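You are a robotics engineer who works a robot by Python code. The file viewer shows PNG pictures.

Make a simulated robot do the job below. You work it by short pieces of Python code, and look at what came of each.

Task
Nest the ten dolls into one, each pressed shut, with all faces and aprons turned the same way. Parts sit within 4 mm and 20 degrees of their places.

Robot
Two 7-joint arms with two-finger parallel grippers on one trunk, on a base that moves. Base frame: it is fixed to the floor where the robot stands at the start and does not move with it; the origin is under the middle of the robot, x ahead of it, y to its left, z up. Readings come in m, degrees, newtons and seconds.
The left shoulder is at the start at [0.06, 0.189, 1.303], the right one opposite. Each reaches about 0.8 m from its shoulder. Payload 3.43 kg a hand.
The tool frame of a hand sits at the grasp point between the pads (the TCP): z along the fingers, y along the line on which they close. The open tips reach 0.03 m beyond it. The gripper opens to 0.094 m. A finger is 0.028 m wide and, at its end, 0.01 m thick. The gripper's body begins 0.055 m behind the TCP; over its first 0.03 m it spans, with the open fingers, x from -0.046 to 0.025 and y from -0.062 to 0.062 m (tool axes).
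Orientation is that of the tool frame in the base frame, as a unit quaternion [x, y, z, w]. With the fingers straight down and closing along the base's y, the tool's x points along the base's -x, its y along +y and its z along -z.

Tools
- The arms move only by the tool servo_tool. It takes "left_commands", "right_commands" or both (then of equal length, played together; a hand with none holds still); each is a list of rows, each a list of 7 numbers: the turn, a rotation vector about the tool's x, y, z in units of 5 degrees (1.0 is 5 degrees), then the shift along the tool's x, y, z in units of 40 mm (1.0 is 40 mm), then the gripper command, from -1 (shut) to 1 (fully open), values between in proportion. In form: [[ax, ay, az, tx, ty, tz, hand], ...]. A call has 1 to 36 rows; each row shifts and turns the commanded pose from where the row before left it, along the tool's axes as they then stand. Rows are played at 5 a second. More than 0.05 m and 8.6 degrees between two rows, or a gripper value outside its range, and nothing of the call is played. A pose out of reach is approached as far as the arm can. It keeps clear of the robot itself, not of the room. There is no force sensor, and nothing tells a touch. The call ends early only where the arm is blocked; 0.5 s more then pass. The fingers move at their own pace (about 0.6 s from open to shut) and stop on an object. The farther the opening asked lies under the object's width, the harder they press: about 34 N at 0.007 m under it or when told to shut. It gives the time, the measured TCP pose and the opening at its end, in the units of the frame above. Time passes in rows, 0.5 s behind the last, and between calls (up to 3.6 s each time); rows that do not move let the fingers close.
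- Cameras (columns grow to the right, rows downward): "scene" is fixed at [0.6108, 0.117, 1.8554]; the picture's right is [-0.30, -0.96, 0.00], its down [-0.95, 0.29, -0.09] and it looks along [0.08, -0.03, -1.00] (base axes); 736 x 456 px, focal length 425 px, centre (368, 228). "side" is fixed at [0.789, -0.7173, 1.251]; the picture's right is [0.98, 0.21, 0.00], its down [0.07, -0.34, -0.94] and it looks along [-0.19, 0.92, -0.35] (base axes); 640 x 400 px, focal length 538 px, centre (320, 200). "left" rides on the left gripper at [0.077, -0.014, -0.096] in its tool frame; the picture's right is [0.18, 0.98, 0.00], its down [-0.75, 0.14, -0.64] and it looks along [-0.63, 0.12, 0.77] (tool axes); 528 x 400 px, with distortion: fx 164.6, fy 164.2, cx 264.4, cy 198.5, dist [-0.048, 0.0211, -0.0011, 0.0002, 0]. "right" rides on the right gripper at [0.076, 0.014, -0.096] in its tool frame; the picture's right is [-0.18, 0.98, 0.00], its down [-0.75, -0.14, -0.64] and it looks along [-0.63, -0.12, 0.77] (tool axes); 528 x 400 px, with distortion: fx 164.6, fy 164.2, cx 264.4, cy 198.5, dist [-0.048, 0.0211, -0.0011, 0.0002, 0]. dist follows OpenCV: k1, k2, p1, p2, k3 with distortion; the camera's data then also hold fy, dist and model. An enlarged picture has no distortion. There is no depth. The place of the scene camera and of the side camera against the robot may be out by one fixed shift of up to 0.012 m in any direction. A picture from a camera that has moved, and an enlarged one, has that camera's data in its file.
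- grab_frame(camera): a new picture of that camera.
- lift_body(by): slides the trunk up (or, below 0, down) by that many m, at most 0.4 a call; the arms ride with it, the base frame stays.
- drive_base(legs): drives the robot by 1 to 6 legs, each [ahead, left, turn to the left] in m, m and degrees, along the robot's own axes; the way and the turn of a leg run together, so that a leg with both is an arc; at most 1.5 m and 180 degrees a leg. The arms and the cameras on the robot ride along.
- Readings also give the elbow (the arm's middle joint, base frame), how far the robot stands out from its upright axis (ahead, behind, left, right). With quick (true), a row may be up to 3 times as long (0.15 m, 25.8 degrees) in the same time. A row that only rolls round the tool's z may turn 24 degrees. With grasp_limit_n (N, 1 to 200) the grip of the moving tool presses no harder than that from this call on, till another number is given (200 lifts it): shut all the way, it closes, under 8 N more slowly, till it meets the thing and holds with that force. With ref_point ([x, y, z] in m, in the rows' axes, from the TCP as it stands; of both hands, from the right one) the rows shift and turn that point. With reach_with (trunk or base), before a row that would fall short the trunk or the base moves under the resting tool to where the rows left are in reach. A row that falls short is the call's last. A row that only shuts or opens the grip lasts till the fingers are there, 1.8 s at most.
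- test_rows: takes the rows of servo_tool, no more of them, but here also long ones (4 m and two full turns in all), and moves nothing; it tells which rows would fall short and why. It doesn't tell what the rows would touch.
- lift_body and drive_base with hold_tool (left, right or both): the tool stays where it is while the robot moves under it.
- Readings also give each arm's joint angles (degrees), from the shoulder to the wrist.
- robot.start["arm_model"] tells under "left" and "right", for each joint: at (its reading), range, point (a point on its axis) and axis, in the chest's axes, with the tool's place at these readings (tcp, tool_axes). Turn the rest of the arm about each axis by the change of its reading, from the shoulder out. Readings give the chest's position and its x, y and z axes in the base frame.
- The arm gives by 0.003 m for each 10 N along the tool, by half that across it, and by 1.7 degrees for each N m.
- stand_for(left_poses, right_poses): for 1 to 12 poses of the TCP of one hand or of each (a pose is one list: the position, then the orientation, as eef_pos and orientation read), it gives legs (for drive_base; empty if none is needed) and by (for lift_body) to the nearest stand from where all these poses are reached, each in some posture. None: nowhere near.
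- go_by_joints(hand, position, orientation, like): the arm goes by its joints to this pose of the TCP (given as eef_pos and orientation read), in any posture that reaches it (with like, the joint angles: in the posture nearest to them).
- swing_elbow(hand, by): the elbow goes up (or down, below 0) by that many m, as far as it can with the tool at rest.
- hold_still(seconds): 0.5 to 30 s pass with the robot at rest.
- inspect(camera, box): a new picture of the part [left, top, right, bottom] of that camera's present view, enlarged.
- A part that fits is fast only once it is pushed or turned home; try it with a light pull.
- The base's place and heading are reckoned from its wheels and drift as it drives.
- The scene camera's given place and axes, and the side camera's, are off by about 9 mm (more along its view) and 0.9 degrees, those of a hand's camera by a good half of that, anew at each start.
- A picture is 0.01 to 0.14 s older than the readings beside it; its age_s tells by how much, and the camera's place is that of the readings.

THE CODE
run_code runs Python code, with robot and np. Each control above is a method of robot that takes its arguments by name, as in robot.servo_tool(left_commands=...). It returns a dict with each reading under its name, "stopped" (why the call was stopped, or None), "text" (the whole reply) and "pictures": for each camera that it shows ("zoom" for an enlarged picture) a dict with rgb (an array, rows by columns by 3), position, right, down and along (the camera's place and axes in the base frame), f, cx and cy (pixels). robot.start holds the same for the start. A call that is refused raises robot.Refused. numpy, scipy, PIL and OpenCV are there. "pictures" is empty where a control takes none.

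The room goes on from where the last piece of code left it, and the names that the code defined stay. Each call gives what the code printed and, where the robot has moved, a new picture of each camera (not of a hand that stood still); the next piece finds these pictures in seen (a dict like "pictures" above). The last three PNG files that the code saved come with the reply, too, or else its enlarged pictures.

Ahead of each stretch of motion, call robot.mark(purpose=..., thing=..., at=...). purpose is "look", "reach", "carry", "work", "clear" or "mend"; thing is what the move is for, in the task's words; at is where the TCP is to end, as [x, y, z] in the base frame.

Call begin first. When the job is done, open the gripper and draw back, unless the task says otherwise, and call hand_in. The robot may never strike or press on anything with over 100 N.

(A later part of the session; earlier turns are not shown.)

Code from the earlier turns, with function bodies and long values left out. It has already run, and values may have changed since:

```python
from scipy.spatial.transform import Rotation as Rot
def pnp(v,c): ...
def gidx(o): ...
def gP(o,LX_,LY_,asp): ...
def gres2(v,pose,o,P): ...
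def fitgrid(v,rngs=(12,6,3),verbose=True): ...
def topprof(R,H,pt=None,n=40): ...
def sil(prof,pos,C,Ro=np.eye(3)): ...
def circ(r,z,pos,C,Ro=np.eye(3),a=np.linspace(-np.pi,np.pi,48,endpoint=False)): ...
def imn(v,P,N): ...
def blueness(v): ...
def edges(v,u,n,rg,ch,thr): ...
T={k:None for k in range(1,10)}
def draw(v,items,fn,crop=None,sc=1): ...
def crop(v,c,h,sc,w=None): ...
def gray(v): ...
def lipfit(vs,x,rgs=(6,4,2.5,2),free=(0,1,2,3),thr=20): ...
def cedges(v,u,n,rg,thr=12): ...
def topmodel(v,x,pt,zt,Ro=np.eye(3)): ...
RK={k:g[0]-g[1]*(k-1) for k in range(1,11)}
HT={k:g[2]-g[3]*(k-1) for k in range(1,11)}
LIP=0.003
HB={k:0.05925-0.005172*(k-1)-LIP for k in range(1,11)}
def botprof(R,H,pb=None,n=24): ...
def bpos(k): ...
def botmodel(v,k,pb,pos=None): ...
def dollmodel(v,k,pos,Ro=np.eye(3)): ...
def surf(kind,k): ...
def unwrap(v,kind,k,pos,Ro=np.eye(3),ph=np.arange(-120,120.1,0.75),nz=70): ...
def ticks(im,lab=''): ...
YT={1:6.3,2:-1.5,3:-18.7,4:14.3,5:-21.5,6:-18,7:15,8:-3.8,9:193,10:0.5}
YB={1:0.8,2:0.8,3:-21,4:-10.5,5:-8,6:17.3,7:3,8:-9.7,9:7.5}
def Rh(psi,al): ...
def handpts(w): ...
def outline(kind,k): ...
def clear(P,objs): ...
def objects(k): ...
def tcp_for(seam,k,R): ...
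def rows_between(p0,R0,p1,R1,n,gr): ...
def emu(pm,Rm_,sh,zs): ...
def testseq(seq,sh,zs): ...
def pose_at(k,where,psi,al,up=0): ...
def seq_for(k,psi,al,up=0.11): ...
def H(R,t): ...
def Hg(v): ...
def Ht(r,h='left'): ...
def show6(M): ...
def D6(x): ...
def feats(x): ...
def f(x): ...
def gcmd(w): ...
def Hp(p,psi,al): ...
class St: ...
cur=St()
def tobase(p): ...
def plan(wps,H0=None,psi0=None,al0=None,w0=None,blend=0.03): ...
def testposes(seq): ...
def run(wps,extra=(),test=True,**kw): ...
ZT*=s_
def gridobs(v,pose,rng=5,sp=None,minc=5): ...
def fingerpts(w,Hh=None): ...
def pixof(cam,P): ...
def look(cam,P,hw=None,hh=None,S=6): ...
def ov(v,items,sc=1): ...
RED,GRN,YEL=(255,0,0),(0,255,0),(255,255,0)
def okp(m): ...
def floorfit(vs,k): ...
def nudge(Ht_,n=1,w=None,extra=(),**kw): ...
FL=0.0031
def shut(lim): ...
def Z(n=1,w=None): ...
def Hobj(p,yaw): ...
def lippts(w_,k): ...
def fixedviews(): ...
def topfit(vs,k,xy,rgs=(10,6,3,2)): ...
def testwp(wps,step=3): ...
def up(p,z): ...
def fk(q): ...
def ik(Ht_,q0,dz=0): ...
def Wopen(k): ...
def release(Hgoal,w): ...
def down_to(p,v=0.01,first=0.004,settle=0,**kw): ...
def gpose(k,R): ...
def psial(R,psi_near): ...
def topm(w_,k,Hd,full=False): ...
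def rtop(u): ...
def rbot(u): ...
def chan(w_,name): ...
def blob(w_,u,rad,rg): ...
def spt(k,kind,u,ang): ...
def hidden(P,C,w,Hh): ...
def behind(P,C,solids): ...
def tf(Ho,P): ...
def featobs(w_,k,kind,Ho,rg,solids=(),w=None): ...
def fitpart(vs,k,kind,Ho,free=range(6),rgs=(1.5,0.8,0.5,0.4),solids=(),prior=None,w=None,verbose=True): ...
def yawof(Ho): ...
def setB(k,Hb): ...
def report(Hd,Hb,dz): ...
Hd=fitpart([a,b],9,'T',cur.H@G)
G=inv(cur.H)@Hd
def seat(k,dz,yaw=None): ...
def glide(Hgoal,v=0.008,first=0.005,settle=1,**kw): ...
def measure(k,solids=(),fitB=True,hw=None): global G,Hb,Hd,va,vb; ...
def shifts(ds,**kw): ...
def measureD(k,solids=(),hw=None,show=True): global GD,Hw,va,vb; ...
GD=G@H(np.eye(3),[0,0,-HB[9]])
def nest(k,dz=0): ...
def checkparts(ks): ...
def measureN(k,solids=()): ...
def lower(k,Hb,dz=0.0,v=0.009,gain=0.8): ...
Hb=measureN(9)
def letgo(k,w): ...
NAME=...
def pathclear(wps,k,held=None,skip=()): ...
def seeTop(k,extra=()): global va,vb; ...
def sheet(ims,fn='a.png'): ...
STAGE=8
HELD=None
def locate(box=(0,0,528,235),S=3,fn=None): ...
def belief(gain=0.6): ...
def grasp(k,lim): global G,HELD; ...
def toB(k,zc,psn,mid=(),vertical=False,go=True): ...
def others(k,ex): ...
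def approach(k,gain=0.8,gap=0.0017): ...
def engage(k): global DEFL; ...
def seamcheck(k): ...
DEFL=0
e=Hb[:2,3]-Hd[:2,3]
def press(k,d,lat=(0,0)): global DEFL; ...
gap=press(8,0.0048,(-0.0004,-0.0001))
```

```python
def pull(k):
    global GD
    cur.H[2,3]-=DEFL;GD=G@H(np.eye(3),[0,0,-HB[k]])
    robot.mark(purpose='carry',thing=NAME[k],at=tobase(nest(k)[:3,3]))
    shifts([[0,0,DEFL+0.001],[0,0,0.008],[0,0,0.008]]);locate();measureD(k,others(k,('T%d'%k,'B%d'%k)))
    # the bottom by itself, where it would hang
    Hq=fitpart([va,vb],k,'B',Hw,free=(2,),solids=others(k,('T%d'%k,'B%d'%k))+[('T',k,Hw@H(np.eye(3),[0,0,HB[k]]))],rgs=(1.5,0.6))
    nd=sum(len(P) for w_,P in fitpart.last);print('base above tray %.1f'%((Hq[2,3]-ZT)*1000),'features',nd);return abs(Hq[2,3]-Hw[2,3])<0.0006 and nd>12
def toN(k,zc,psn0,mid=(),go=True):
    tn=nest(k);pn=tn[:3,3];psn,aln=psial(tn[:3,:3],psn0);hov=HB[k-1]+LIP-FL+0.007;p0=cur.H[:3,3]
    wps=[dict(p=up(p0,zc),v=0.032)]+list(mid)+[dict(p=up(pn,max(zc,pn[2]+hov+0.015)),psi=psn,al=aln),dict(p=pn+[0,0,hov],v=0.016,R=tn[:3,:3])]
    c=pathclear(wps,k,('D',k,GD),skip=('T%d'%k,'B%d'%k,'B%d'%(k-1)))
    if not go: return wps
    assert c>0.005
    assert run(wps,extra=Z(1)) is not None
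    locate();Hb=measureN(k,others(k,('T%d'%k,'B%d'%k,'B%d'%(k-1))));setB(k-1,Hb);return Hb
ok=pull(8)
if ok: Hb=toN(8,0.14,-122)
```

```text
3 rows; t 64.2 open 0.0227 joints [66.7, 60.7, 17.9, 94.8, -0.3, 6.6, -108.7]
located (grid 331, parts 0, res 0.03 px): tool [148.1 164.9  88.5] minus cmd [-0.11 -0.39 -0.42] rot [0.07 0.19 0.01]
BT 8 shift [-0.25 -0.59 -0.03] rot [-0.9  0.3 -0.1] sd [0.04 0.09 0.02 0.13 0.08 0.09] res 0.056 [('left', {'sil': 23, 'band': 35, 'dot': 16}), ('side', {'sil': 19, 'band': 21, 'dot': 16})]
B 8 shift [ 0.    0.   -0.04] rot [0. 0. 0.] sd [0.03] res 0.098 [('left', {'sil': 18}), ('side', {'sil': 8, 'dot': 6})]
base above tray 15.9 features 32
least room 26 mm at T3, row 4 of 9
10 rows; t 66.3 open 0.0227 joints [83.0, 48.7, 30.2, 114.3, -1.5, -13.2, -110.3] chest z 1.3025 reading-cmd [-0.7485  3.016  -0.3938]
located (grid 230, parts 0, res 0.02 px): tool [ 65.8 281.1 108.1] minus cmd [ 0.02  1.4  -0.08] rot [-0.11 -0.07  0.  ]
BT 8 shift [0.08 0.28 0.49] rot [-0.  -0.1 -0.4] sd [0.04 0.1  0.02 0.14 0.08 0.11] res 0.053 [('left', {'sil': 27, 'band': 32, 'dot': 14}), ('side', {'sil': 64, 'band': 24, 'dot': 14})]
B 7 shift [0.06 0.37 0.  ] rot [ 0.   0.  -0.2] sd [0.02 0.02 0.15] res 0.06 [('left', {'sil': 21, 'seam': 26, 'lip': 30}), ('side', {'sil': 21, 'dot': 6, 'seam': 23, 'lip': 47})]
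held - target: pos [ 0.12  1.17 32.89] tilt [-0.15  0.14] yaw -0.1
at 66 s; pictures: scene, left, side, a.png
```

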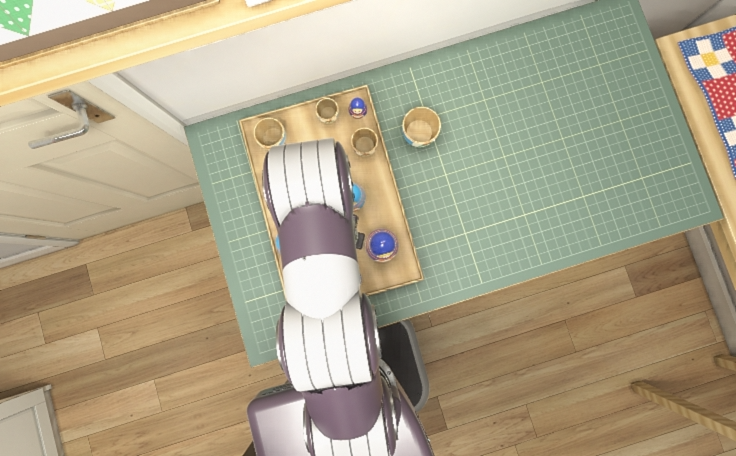

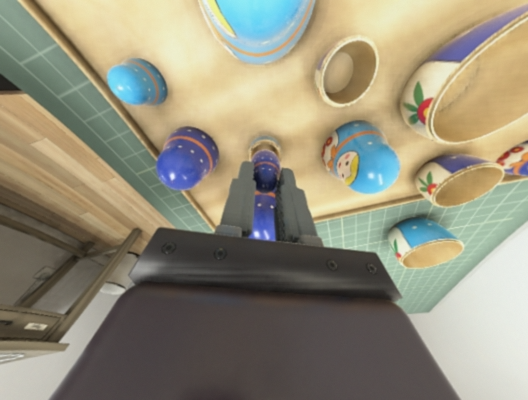

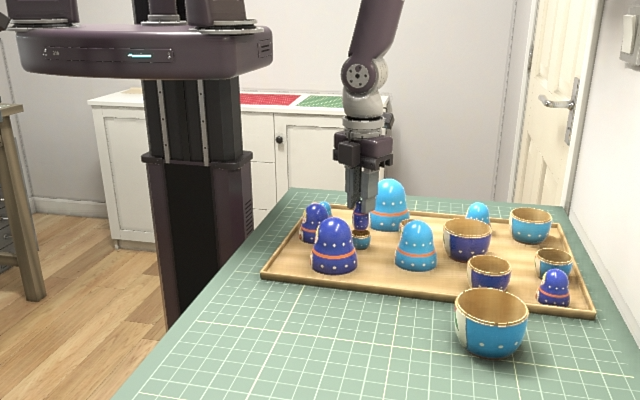

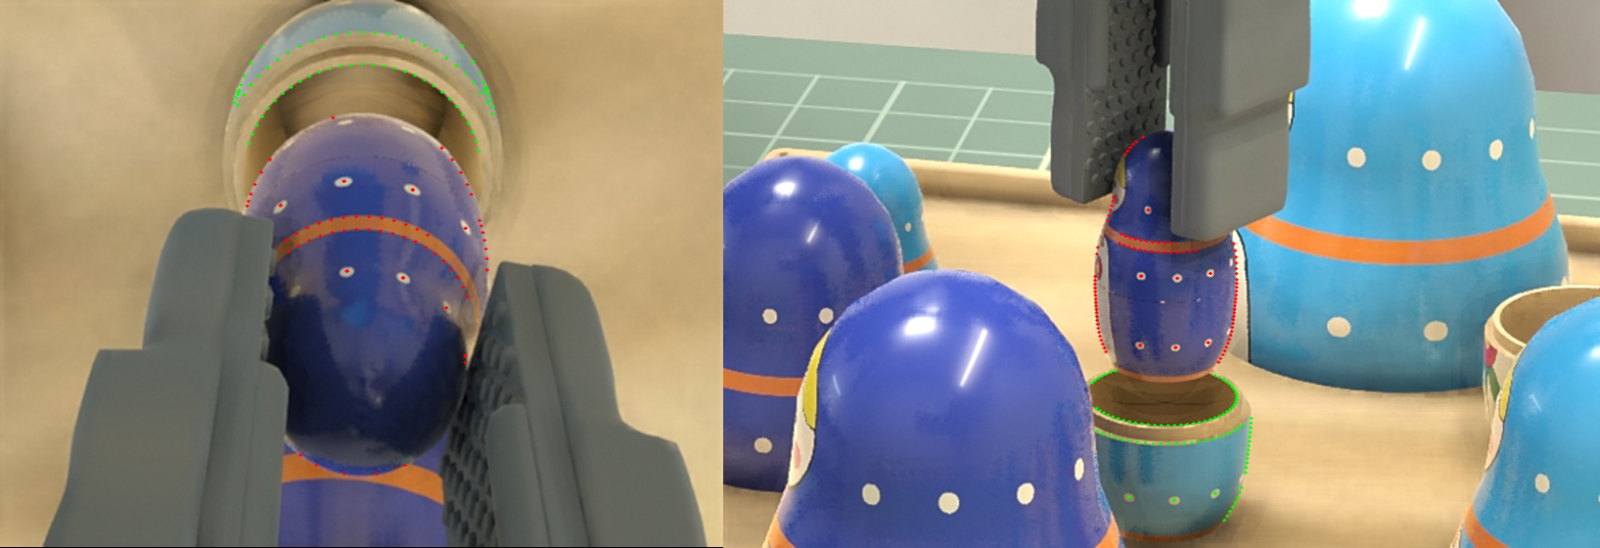

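```python
def inplace(k):
    global Hw,va,vb
    H0=cur.H@GD;c=H0[:3,3]+[0,0,HB[k]];so=others(k,('T%d'%k,'B%d'%k,'B%d'%(k-1)))
    va=look('left',c,max(40,RK[k]*1900),max(30,RK[k]*1900));vb=look('side',c,max(40,RK[k]*1100),max(30,RK[k]*1900))
    Hw=fitpart([va,vb],k,'BT',H0,free=(0,1,5),solids=so+[('B',k-1,Hobj(bpos(k-1),0))],rgs=(0.8,0.5));L1=dict((w_['cam'],P) for w_,P in fitpart.last)
    Hb=fitpart([va,vb],k-1,'B',Hobj(bpos(k-1),YB[k-1]),free=(0,1,5),solids=so+[('T',k,Hw@H(np.eye(3),[0,0,HB[k]]))]);L2=dict((w_['cam'],P) for w_,P in fitpart.last)
    report(Hw,Hb,FL);e=np.zeros((0,3));setB(k-1,Hb)
    sheet([ov(w_,[(L1.get(w_['cam'],e),RED),(L2.get(w_['cam'],e),GRN)],min(1.4,620/w_['rgb'].shape[0])) for w_ in (va,vb)]);return Hb
r=lower(8,Hb,v=0.011);locate();Hb=inplace(8)
```

```text
4 rows; t 67.5 open 0.0227 joints [82.8, 54.7, 31.3, 109.1, -1.4, -15.1, -110.2]
located (grid 93, parts 327, res 0.17 px): tool [ 65.9 280.2  76.1] minus cmd [ 0.18 -0.03  0.98] rot [-0.   -0.09 -0.01]
BT 8 shift [ 0.24 -0.08  0.  ] rot [0.  0.  1.1] sd [0.03 0.03 0.18] res 0.059 [('left', {'sil': 7, 'band': 41, 'dot': 12}), ('side', {'sil': 8})]
B 7 shift [-0.03 -0.17  0.  ] rot [0.  0.  0.3] sd [0.03 0.02 0.14] res 0.062 [('left', {'sil': 22, 'seam': 25, 'lip': 15}), ('side', {'sil': 20, 'dot': 6, 'seam': 22, 'lip': 24})]
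held - target: pos [0.6  0.26 0.98] tilt [-0.24  0.14] yaw 0.7
at 68 s; pictures: scene, left, side, a.png
```

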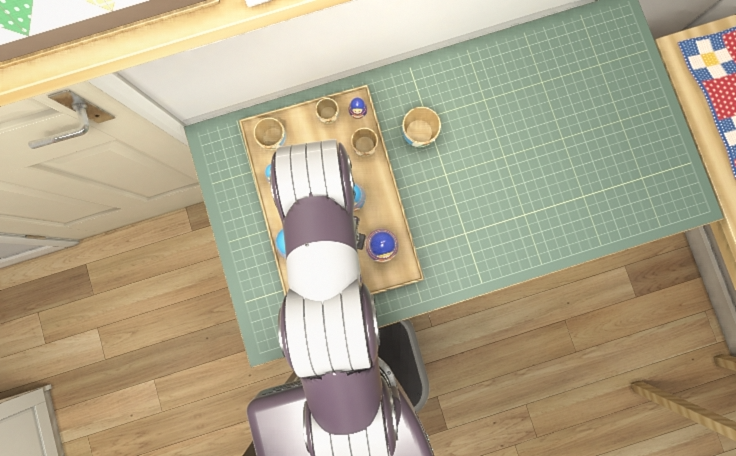

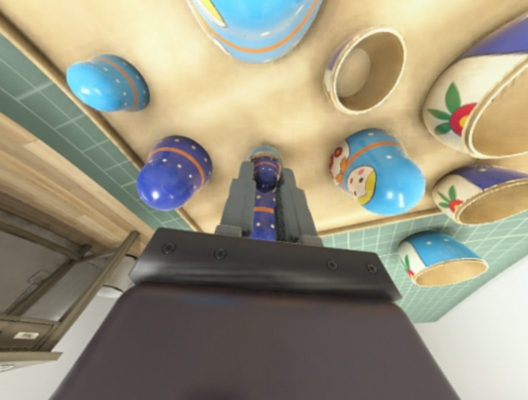

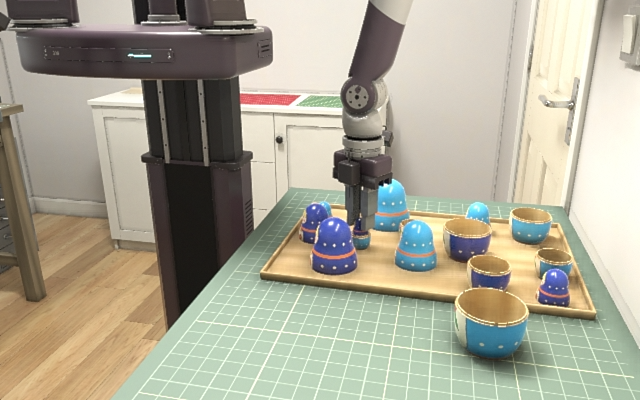

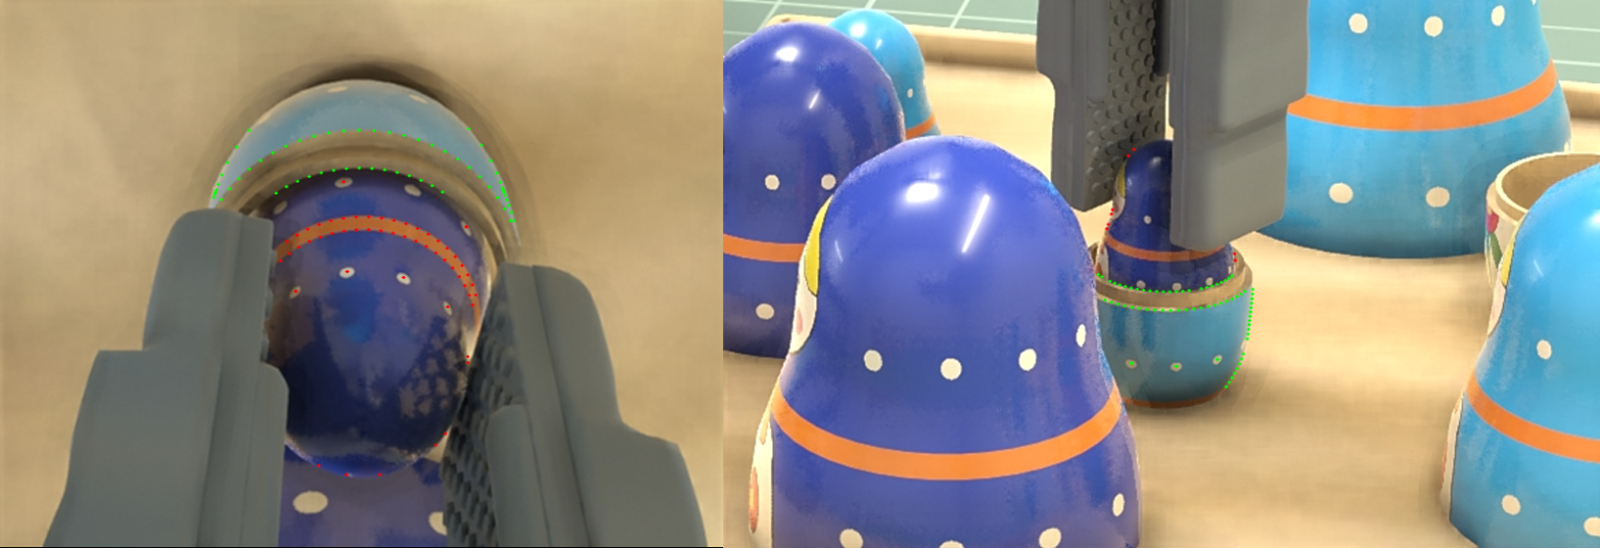

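```python
def setdown(k):
    global STAGE,HELD
    e=bpos(k-1)+[0,0,FL]-Hw[:3,3];e[:2]*=0.7
    if np.linalg.norm(e)>0.0006: shifts([e])
    letgo(k,Wopen(k-1));STAGE=k-1;HELD=None
def toT(k,psi,al,zc,mid=(),go=True,hv=None):
    pg,_=pose_at(k,'T',psi,al);p0=cur.H[:3,3];hv=HT[k]*0.5+0.008 if hv is None else hv
    wps=[dict(p=up(p0,zc),v=0.032)]+list(mid)+[dict(p=up(pg,max(zc,pg[2]+hv+0.012)),psi=psi,al=al),dict(p=pg+[0,0,hv],v=0.02)]
    c=pathclear(wps,k,skip=('B%d'%k,'T%d'%k))
    # the doll left standing in the bottom
    rows,Hs,S_=plan(wps);c2=min(clear(tf(Hh,handpts(cur.w)),{'D':('D',k+1,bpos(k)+[0,0,FL])})[0] for Hh in Hs);print('room to the set doll %.1f mm'%(c2*1000))
    if not go: return wps
    assert c>0.005 and c2>0.004
    robot.mark(purpose='reach',thing='top of the '+NAME[k],at=tobase(pg))
    assert run(wps,extra=Z(1)) is not None
    locate();c=look('side',bpos(k)+[0,0,HB[k]],max(40,RK[k]*1100),max(30,RK[k]*1900));seeTop(k,[c['rgb']])
    Hn=fitpart([c],k+1,'BT',Hobj(bpos(k)+[0,0,FL],YB[k]),free=(0,2,5),solids=others(k,()))
setdown(8)
toT(7,-90,0,0.14)
```

```text
1 rows; t 68.2 open 0.0227 joints [82.5, 54.8, 31.3, 109.0, -1.1, -15.1, -110.2]
t 68.7 opening 0.0427
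least room 31 mm at T4, row 0 of 11
room to the set doll 9.6 mm
12 rows; t 71.3 open 0.0427 joints [112.8, 53.5, 39.8, 118.3, 0.7, -31.5, -111.6] chest z 1.3073 reading-cmd [-0.8637  0.4124 -0.2125]
located (grid 246, parts 0, res 0.04 px): tool [-24.  385.2  84.8] minus cmd [0.19 1.32 0.14] rot [ 0.3   0.2  -0.28]
T 7 shift [0.03 0.38 0.  ] rot [ 0.  0. -0.] sd [0.02 0.02 0.09] res 0.089 [('left', {'sil': 48, 'band': 37, 'dot': 10}), ('side', {'sil': 35, 'band': 14, 'dot': 2})]
BT 8 shift [0.36 0.   0.36] rot [ 0.   0.  -0.6] sd [0.03 0.02 0.24] res 0.034 [('side', {'sil': 43, 'band': 44, 'dot': 8})]
at 71 s; pictures: scene, left, side, a.png
```

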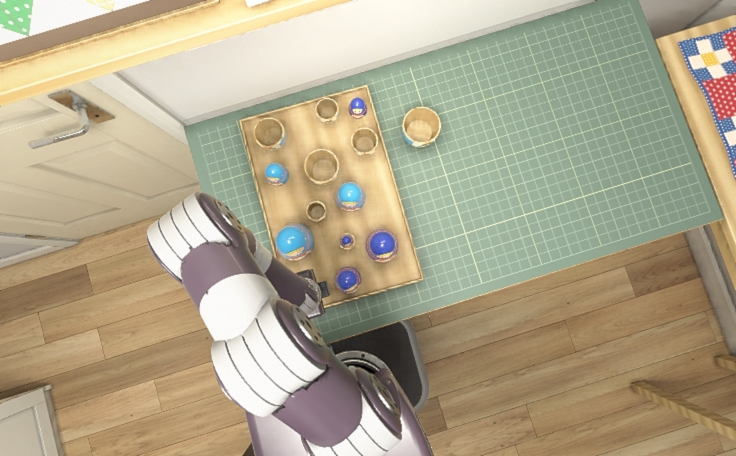

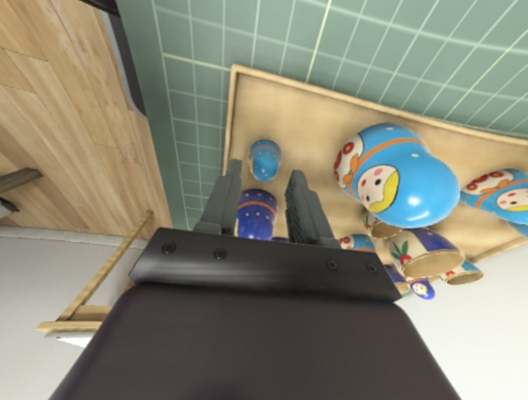

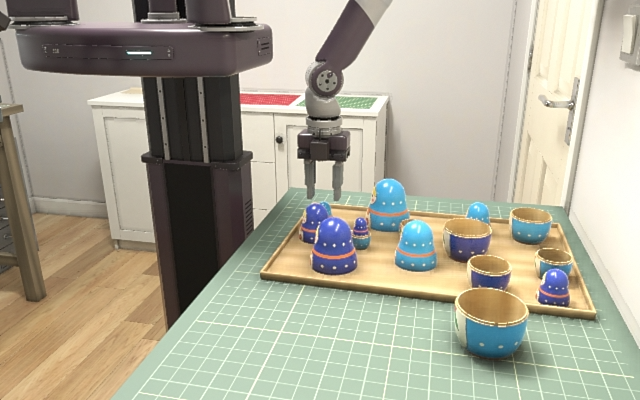

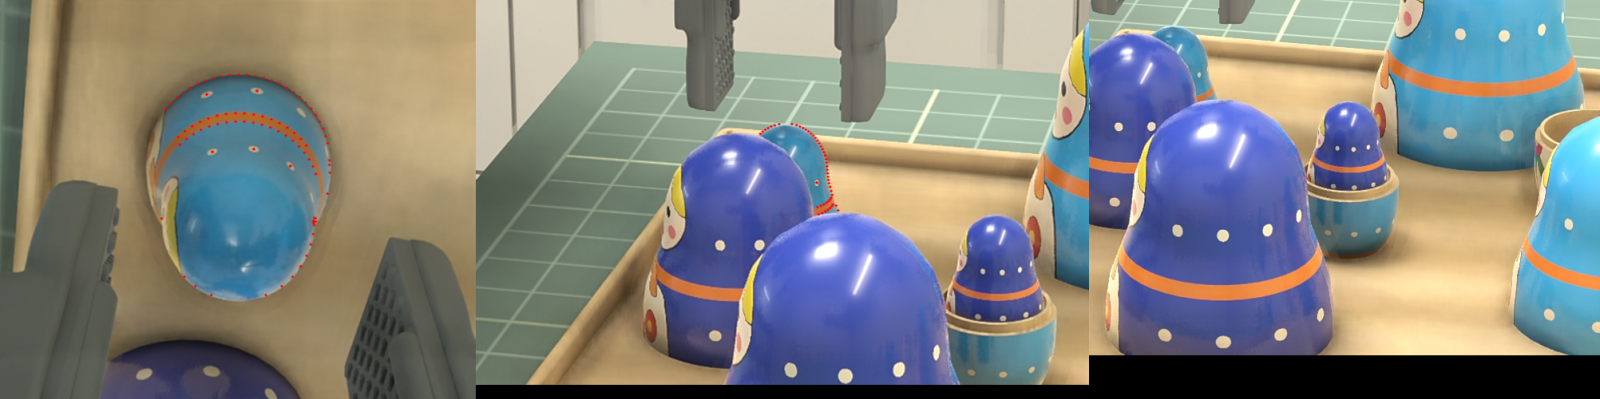

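```python
grasp(7,30)
toB(7,0.145,-102)
approach(7,gain=0.7,gap=0.001)
```

```text
4 rows; t 72.5 open 0.0427 joints [112.2, 59.1, 40.5, 112.7, 0.7, -32.3, -111.0]
located (grid 189, parts 0, res 0.05 px): tool [-23.8 383.4  56.2] minus cmd [ 0.17 -1.15  0.36] rot [ 0.   -0.02  0.01]
head in tool [ 0.62 -0.26 30.36]
t 73.3 opening 0.0292 None
least room 28 mm at T4, row 0 of 10
11 rows; t 75.8 open 0.0292 joints [82.2, 47.3, 30.3, 115.3, -0.2, -13.0, -91.6] chest z 1.3082 reading-cmd [-0.8952  0.1788 -0.2257]
located (grid 134, parts 190, res 0.10 px): tool [ 65.  278.4 119.1] minus cmd [-0.47 -0.7   0.29] rot [-0.38 -0.26  0.42]
T 7 shift [-0.28 -0.04  0.09] rot [-0.1  0.8 -0.1] sd [0.03 0.06 0.03 0.15 0.09 0.06] res 0.041 [('left', {'sil': 33, 'band': 39, 'dot': 12}), ('side', {'sil': 48, 'band': 40, 'dot': 10})]
B 7 shift [-0.07 -0.06  0.  ] rot [ 0.  0. -0.] sd [0.03 0.02 2.67] res 0.065 [('left', {'sil': 7, 'seam': 22, 'lip': 31}), ('side', {'sil': 16, 'seam': 22, 'lip': 34})]
held - target: pos [-0.45 -1.02 37.32] tilt [0.53 0.44] yaw 0.4
5 rows; t 77.1 open 0.0292 joints [82.4, 53.5, 31.4, 110.0, -0.1, -15.0, -91.9]
located (grid 98, parts 163, res 0.12 px): tool [ 65.6 279.4  86. ] minus cmd [0.24 0.24 0.27] rot [-0.01  0.01 -0.  ]
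T 7 shift [ 0.04 -0.05 -0.04] rot [-0.3 -0.   0.2] sd [0.02 0.05 0.03 0.15 0.08 0.06] res 0.041 [('left', {'sil': 34, 'band': 40, 'dot': 12}), ('side', {'sil': 45, 'band': 38, 'dot': 10})]
B 7 shift [ 0.07 -0.05  0.  ] rot [0. 0. 0.] sd [0.05 0.05 0.18] res 0.068 [('left', {'sil': 13, 'seam': 20}), ('side', {'sil': 21, 'dot': 6, 'seam': 22})]
held - target: pos [0.06 0.02 4.23] tilt [0.52 0.7 ] yaw 0.5
at 77 s; pictures: scene, left, side, a.png
```

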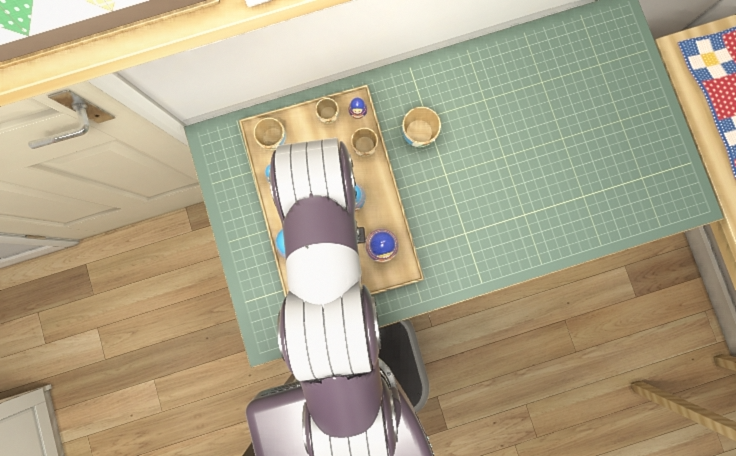

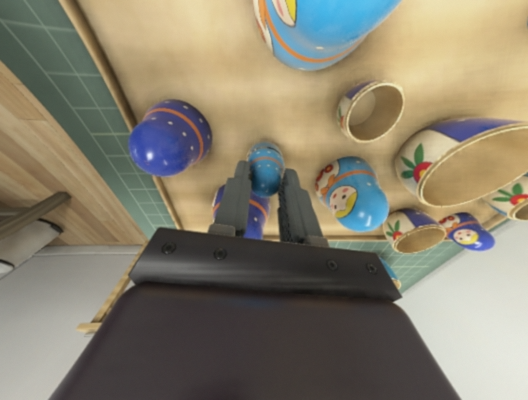

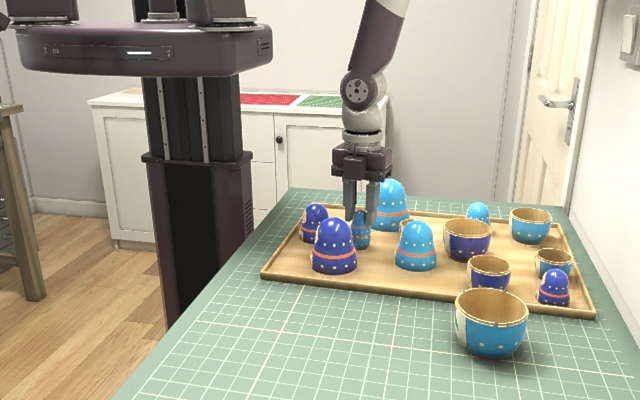

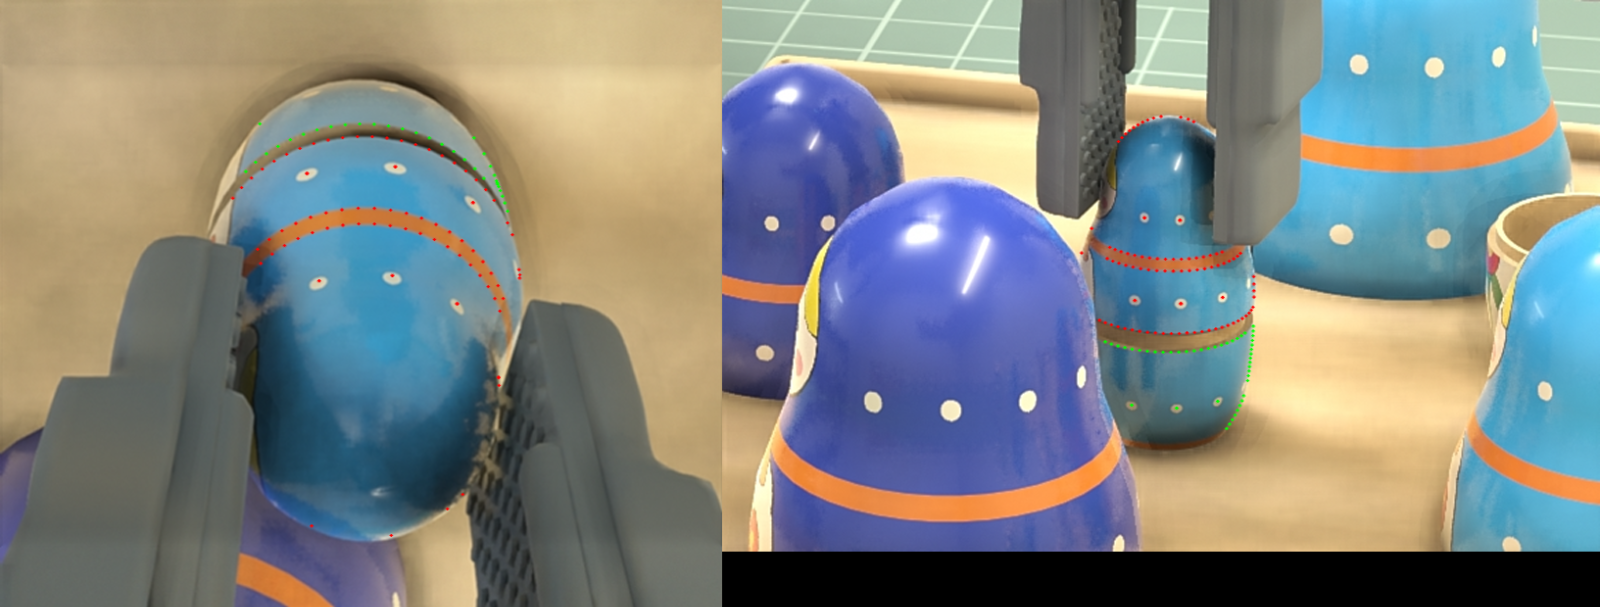

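```python
def pushhome(k,d):
    global DEFL
    e=bpos(k)+[0,0,HB[k]]-Hd[:3,3];robot.mark(purpose='work',thing=NAME[k],at=tobase(cur.H[:3,3]+e))
    e+=belief(0.6);z=e[2]+0.0005
    shifts([[e[0],e[1],-0.0005],[0,0,z*0.45],[0,0,z*0.55],[0,0,-d/2],[0,0,-d/2],[0,0,0]]);cm=cur.cmd.copy();locate();DEFL=cur.H[2,3]-cm[2,3];print('deflection %.1f mm'%(DEFL*1000));return seamcheck(k)
gap=pushhome(7,0.0052)
```

```text
6 rows; t 78.4 open 0.0292 joints [82.3, 54.6, 31.5, 108.9, 0.0, -15.3, -92.0]
located (grid 93, parts 162, res 0.12 px): tool [ 65.4 279.6  81.3] minus cmd [-0.28  0.05  4.7 ] rot [-0.01 -0.22 -0.  ]
deflection 4.7 mm
T 7 shift [ 0.04 -0.18 -0.18] rot [-0.2 -0.1 -0. ] sd [0.03 0.13 0.05 0.27 0.1  0.07] res 0.047 [('left', {'sil': 14, 'band': 41, 'dot': 12}), ('side', {'sil': 24, 'band': 38, 'dot': 10})]
B 7 shift [0.11 0.3  0.  ] rot [ 0.   0.  -0.3] sd [0.06 0.2  0.19] res 0.044 [('left', {'sil': 11}), ('side', {'sil': 20, 'dot': 6})]
held - target: pos [-0.05 -0.34 -0.68] tilt [0.19 0.9 ] yaw 0.8
at 78 s; pictures: scene, left, side, a.png
```

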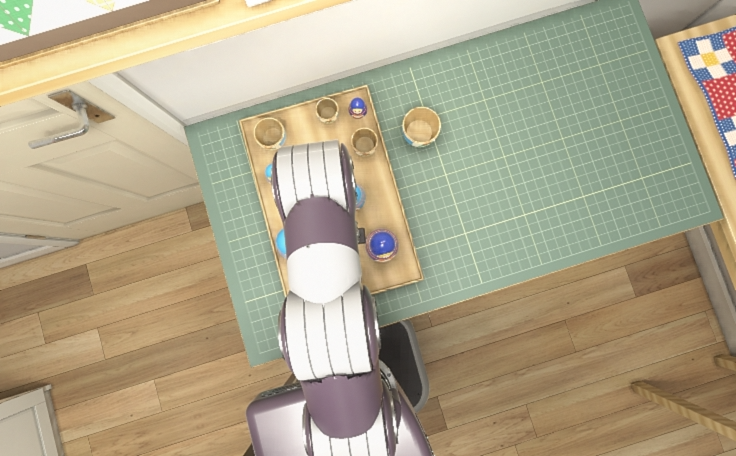

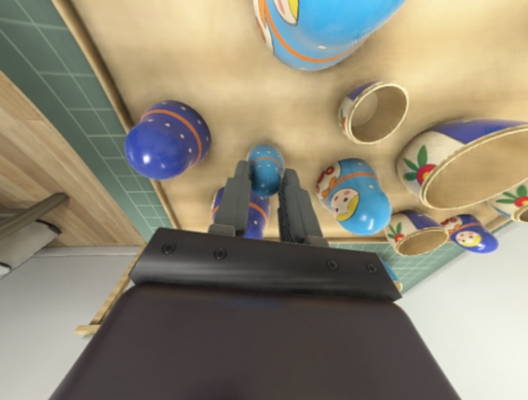

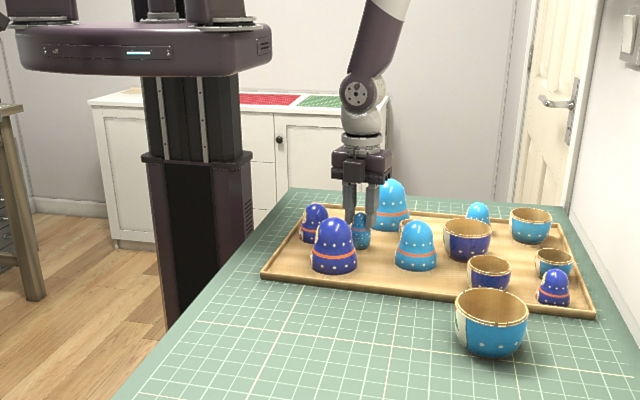

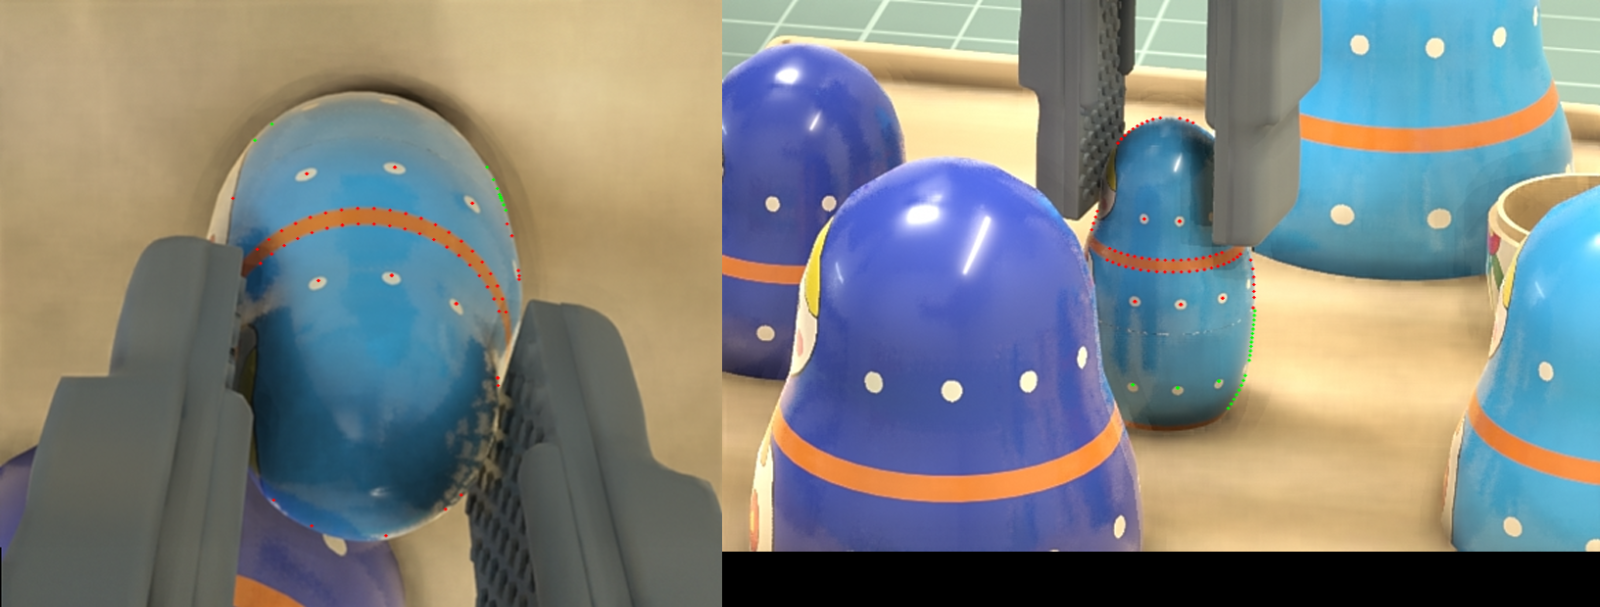

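```python
ok=pull(7)
if ok: Hb=toN(7,0.14,-88)
```

```text
3 rows; t 79.5 open 0.0292 joints [82.3, 51.0, 31.3, 111.8, -0.2, -14.2, -91.8]
located (grid 110, parts 178, res 0.11 px): tool [ 65.8 279.   98.4] minus cmd [ 0.43 -0.51  0.15] rot [0.   0.23 0.  ]
BT 7 shift [-0.02 -0.05  0.07] rot [-0.1  0.1  0.2] sd [0.04 0.11 0.02 0.13 0.06 0.05] res 0.055 [('left', {'sil': 30, 'band': 40, 'dot': 12}), ('side', {'sil': 34, 'band': 39, 'dot': 18})]
B 7 shift [ 0.    0.   -0.02] rot [0. 0. 0.] sd [0.03] res 0.091 [('left', {'sil': 15}), ('side', {'sil': 18, 'dot': 6})]
base above tray 16.5 features 39
least room 27 mm at T2, row 0 of 7
NOT RUN: left hand would fall short: row 5 (row 5: the arm can't take that pose from this posture; short by 0.004 m and 0.0 degrees; another posture of the arm reaches the last pose; with reach_with the robot looks for a place from which the rows are in reach)
Traceback (most recent call last):
  File "code59", line 2, in <module>
    if ok: Hb=toN(7,0.14,-88)
              ~~~^^^^^^^^^^^^
  File "code54", line 15, in toN
    assert run(wps,extra=Z(1)) is not None
           ^^^^^^^^^^^^^^^^^^^^^^^^^^^^^^^
AssertionError
at 80 s; pictures: scene, left, side, a.png
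```

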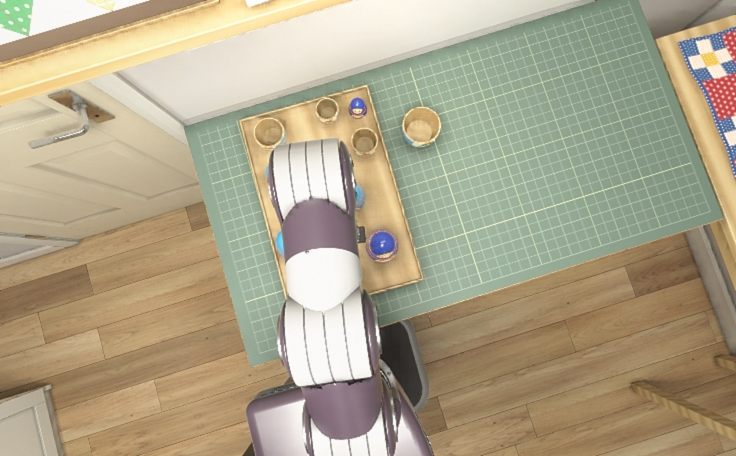

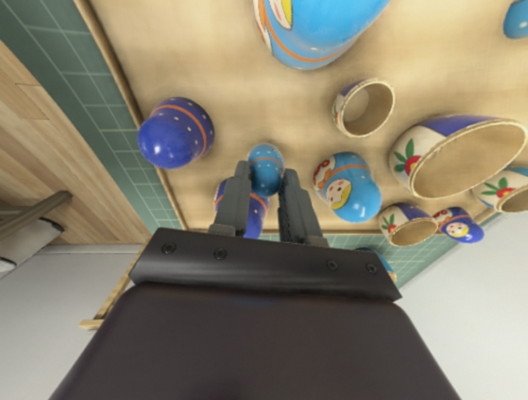

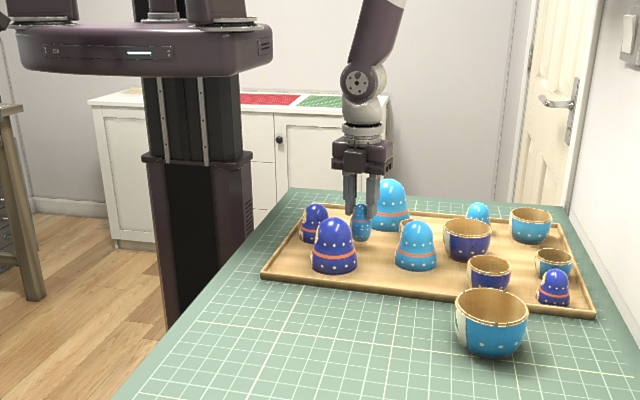

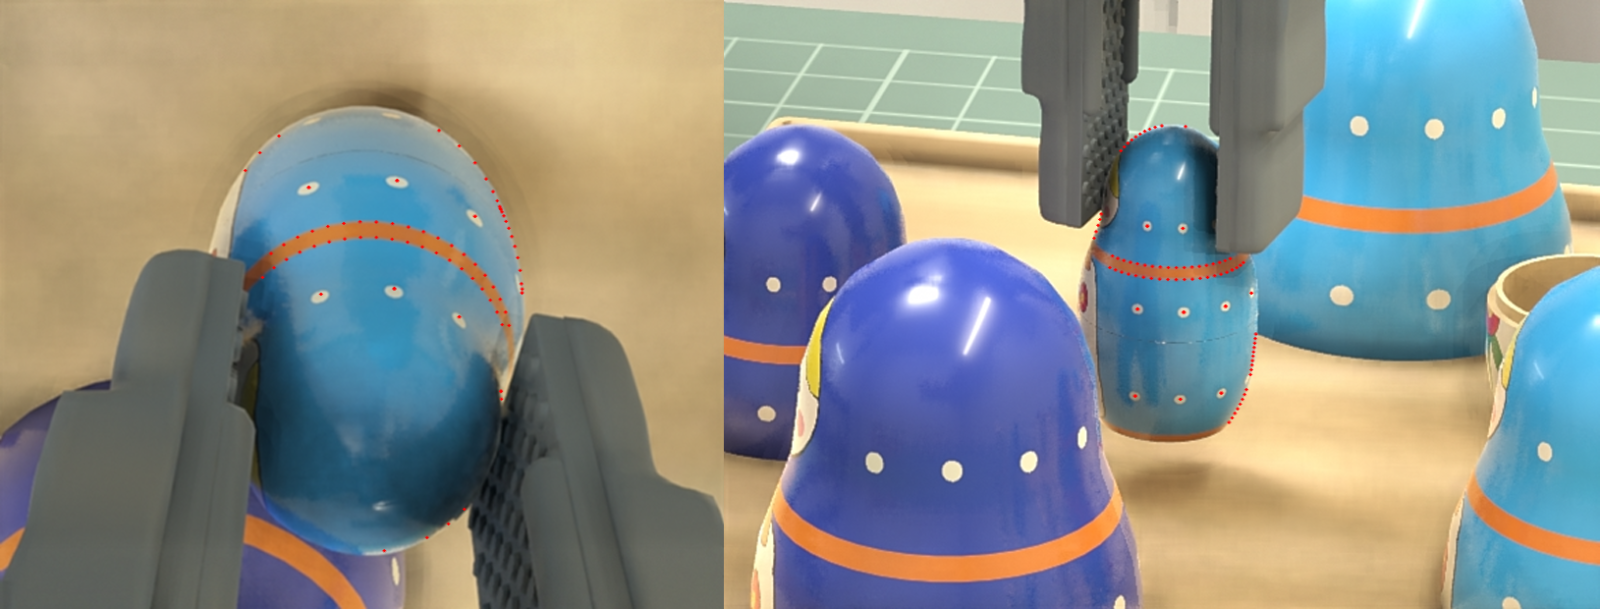

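```python
def keeptilt(Hobj_now,p,yaw):
    """tool pose that puts the held thing at p, yaw by turning about the vertical only"""
    dy=(yaw-yawof(Hobj_now)+180)%360-180;Rz=Rot.from_euler('z',dy,degrees=True).as_matrix()
    return H(Rz@cur.H[:3,:3],np.asarray(p)+Rz@(cur.H[:3,3]-Hobj_now[:3,3]))
def toN(k,zc,psn0,mid=(),go=True,keep=True):
    tn=keeptilt(Hw,bpos(k-1)+[0,0,FL],YB[k-1]) if keep else nest(k);pn=tn[:3,3];psn,aln=psial(tn[:3,:3],psn0);hov=HB[k-1]+LIP-FL+0.007;p0=cur.H[:3,3]
    wps=[dict(p=up(p0,zc),v=0.032)]+list(mid)+[dict(p=up(pn,max(zc,pn[2]+hov+0.015)),psi=psn,al=aln),dict(p=pn+[0,0,hov],v=0.016,R=tn[:3,:3])]
    c=pathclear(wps,k,('D',k,GD),skip=('T%d'%k,'B%d'%k,'B%d'%(k-1)))
    if not go: return wps
    assert c>0.005
    assert run(wps,extra=Z(1)) is not None
    locate();Hb=measureN(k,others(k,('T%d'%k,'B%d'%k,'B%d'%(k-1))));setB(k-1,Hb);return Hb
wps=toN(7,0.14,-88,go=False)
wps2=wps+[dict(p=wps[-1]['p']-[0,0,0.038],v=0.011,R=wps[-1]['R'])]
t=robot.test_rows(left_commands=plan(wps2)[0])['text'];print(t)
if 'every row' in t: Hb=toN(7,0.14,-88)
```

```text
least room 27 mm at T2, row 0 of 7
every row is in reach
least room 27 mm at T2, row 0 of 7
8 rows; t 81.5 open 0.0292 joints [92.9, 50.0, 25.3, 100.2, -5.5, 4.7, -83.7] chest z 1.3054 reading-cmd [-0.3176  1.2389  0.8981]
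located (grid 145, parts 301, res 0.09 px): tool [156.  328.8 123. ] minus cmd [0.48 0.4  0.26] rot [ 0.47  0.25 -0.28]
BT 7 shift [-0.04 -0.37 -0.31] rot [-0.3  0.1  0.1] sd [0.04 0.14 0.03 0.16 0.06 0.06] res 0.072 [('left', {'sil': 28, 'band': 39, 'dot': 6}), ('side', {'sil': 58, 'band': 37, 'dot': 14})]
B 6 shift [-0.17  0.16  0.  ] rot [ 0.  0. -0.] sd [0.03 0.02 2.67] res 0.021 [('left', {'lip': 33}), ('side', {'lip': 17})]
held - target: pos [ 0.27  0.49 37.68] tilt [0.66 0.94] yaw -0.2
at 82 s; pictures: scene, left, side, a.png
```

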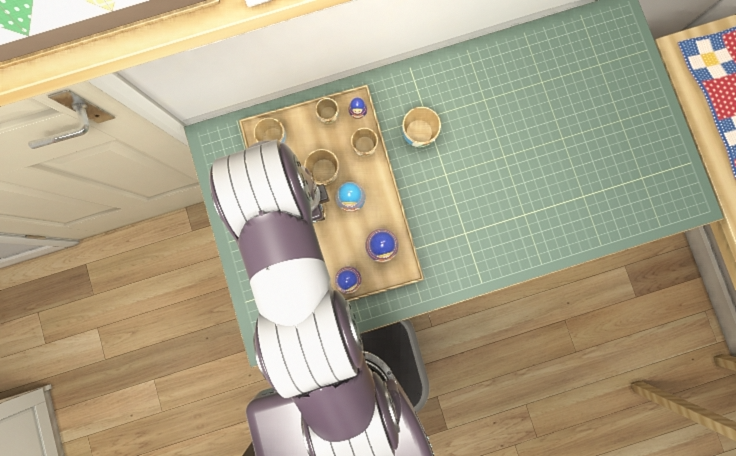

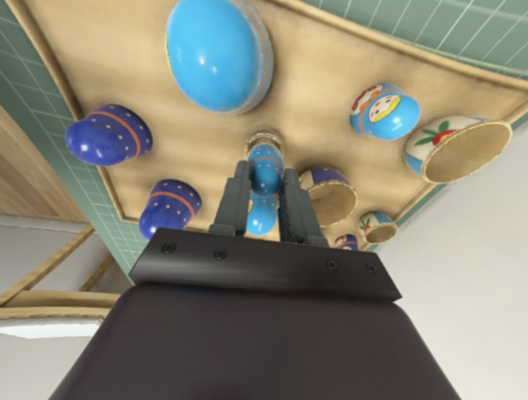

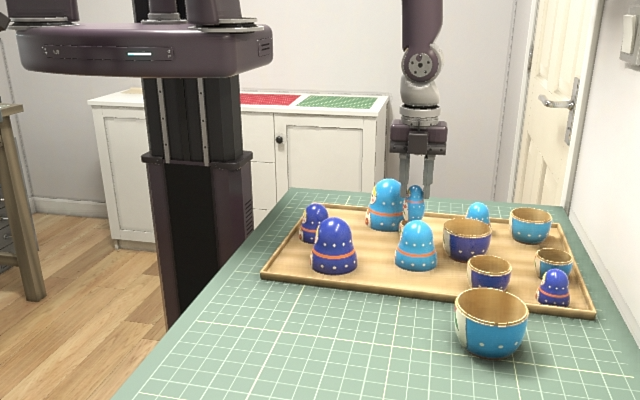

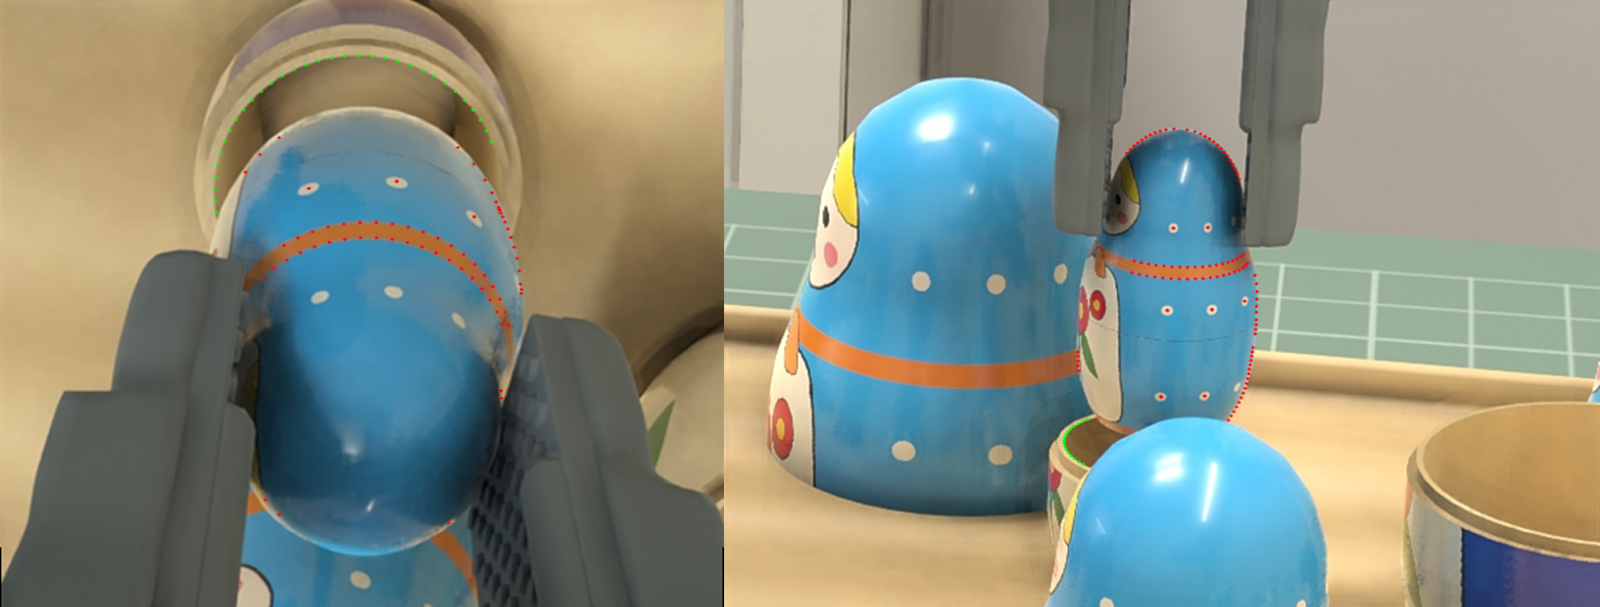

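```python
r=lower(7,Hb,v=0.012,dz=-0.0003);locate();Hb=inplace(7)
def options(k,psis,als):
    for al in als:
        row=[]
        for psi in psis:
            w=Wopen(k);o=objects(k);res=[]
            st=[(np.r_[T[k][:2],ZT],psi,w,['T%d'%k]),(bpos(k)+[0,0,HB[k]],psi+YB[k]-YT[k],w-0.013,['T%d'%k,'B%d'%k])]
            if k>1: st.append((bpos(k-1)+[0,0,HB[k]+0.003],psi+YB[k-1]-YT[k],Wopen(k-1),['T%d'%k,'B%d'%k,'B%d'%(k-1)]))
            for seam,ps,ww,ex in st:
                R=Rh(ps,al);P=handpts(ww)@R.T+tcp_for(seam,k,R);res.append(clear(P,{a:b for a,b in o.items() if a not in ex}))
            row.append('%d:'%psi+'/'.join('%.0f'%(min(d[0],0.099)*1000) for d in res))
        print(k,'tilt',al,'  '.join(row))
options(6,(-70,-60,-55,-50,-40,-20,0,20),(12,15));options(5,(-60,-45,-30,-15,0),(10,));options(4,(-45,-30,-15,0),(0,))
for psi,al in [(-55,13),(-55,15),(-60,15)]:
    print(psi,al)
    for wh,ps,q0,dz in [('T',psi,[75,90,5,35,0,45,-30],0),('B',psi+35.3,[90,50,30,100,0,-12,-20],0),('N',psi+10,[82,90,5,35,0,45,-30],0),('N',psi+10,[82,90,5,35,0,45,-30],0.06)]:
        p,R=pose_at(6,wh,ps,al,dz);print('  ',wh,ik(H(R,p),np.array(q0,float)))
```

```text
5 rows; t 82.9 open 0.0292 joints [92.9, 55.8, 27.8, 93.8, -9.3, 2.7, -80.0]
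located (grid 47, parts 247, res 0.09 px): tool [155.2 328.8  85.1] minus cmd [-0.34  0.64  0.09] rot [-0.01 -0.    0.  ]
BT 7 shift [-0.13  0.05  0.  ] rot [-0.   0.  -0.1] sd [0.02 0.03 0.09] res 0.121 [('left', {'sil': 8, 'band': 40, 'dot': 2}), ('side', {'sil': 17, 'band': 10, 'dot': 4})]
B 6 shift [0.09 0.16 0.  ] rot [ 0.  0. -0.] sd [0.04 0.02 2.67] res 0.015 [('left', {'seam': 14, 'lip': 20}), ('side', {'lip': 10})]
held - target: pos [-0.66  0.38 -0.21] tilt [0.65 0.95] yaw -0.3
6 tilt 12 -70:17/34/54  -60:15/30/52  -55:12/28/51  -50:10/26/51  -40:6/22/51  -20:7/21/57  0:10/26/68  20:10/25/63
6 tilt 15 -70:17/34/54  -60:14/29/51  -55:11/27/51  -50:9/25/50  -40:5/21/51  -20:6/21/57  0:11/26/68  20:10/26/62
5 tilt 10 -60:22/60/55  -45:29/59/46  -30:30/61/40  -15:31/66/38  0:28/73/40
4 tilt 0 -45:60/69/71  -30:50/62/70  -15:42/54/72  0:38/49/70
-55 13
   T (array([ 79.3,  96.8,   3.4,  28.2,  12.8,  42.6, -50.9]), np.float64(0.0))
   B (array([ 97. ,  52.5,  30.4, 103.7, -16.3, -19.2,  -8.6]), np.float64(0.0))
   N (array([ 86.5,  82.9,  11.2,  39.6,  13.6,  37. , -49.6]), np.float64(0.0))
   N (array([ 86.5,  71.5,  12.8,  48.8,  13.4,  37.5, -49.4]), np.float64(0.0))
-55 15
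   T (array([ 79.9,  93.5,   7.2,  30.1,  16. ,  39.2, -54.3]), np.float64(0.0))
   B (array([ 97.6,  52.2,  31.7, 104.1, -16.6, -22.4,  -9.1]), np.float64(0.0))
   N (array([ 87. ,  80.7,  14.1,  40.5,  17. ,  34.3, -53.2]), np.float64(0.0))
   N (array([ 87. ,  69.6,  15.2,  49.9,  16.7,  34.9, -52.8]), np.float64(0.0))
-60 15
   T (array([ 80.3,  95.8,   5.3,  27.8,  16.6,  42.1, -59.6]), np.float64(0.0))
   B (array([ 98.6,  52.9,  30.5, 104.3, -20.8, -21.9, -10.9]), np.float64(0.0))
   N (array([ 87.5,  81.9,  13.4,  38.8,  17.9,  36.6, -58.9]), np.float64(0.0))
   N (array([ 87.4,  70.5,  14.8,  48.3,  17.7,  37.1, -58.6]), np.float64(0.0))
at 83 s; pictures: scene, left, side, a.png
```

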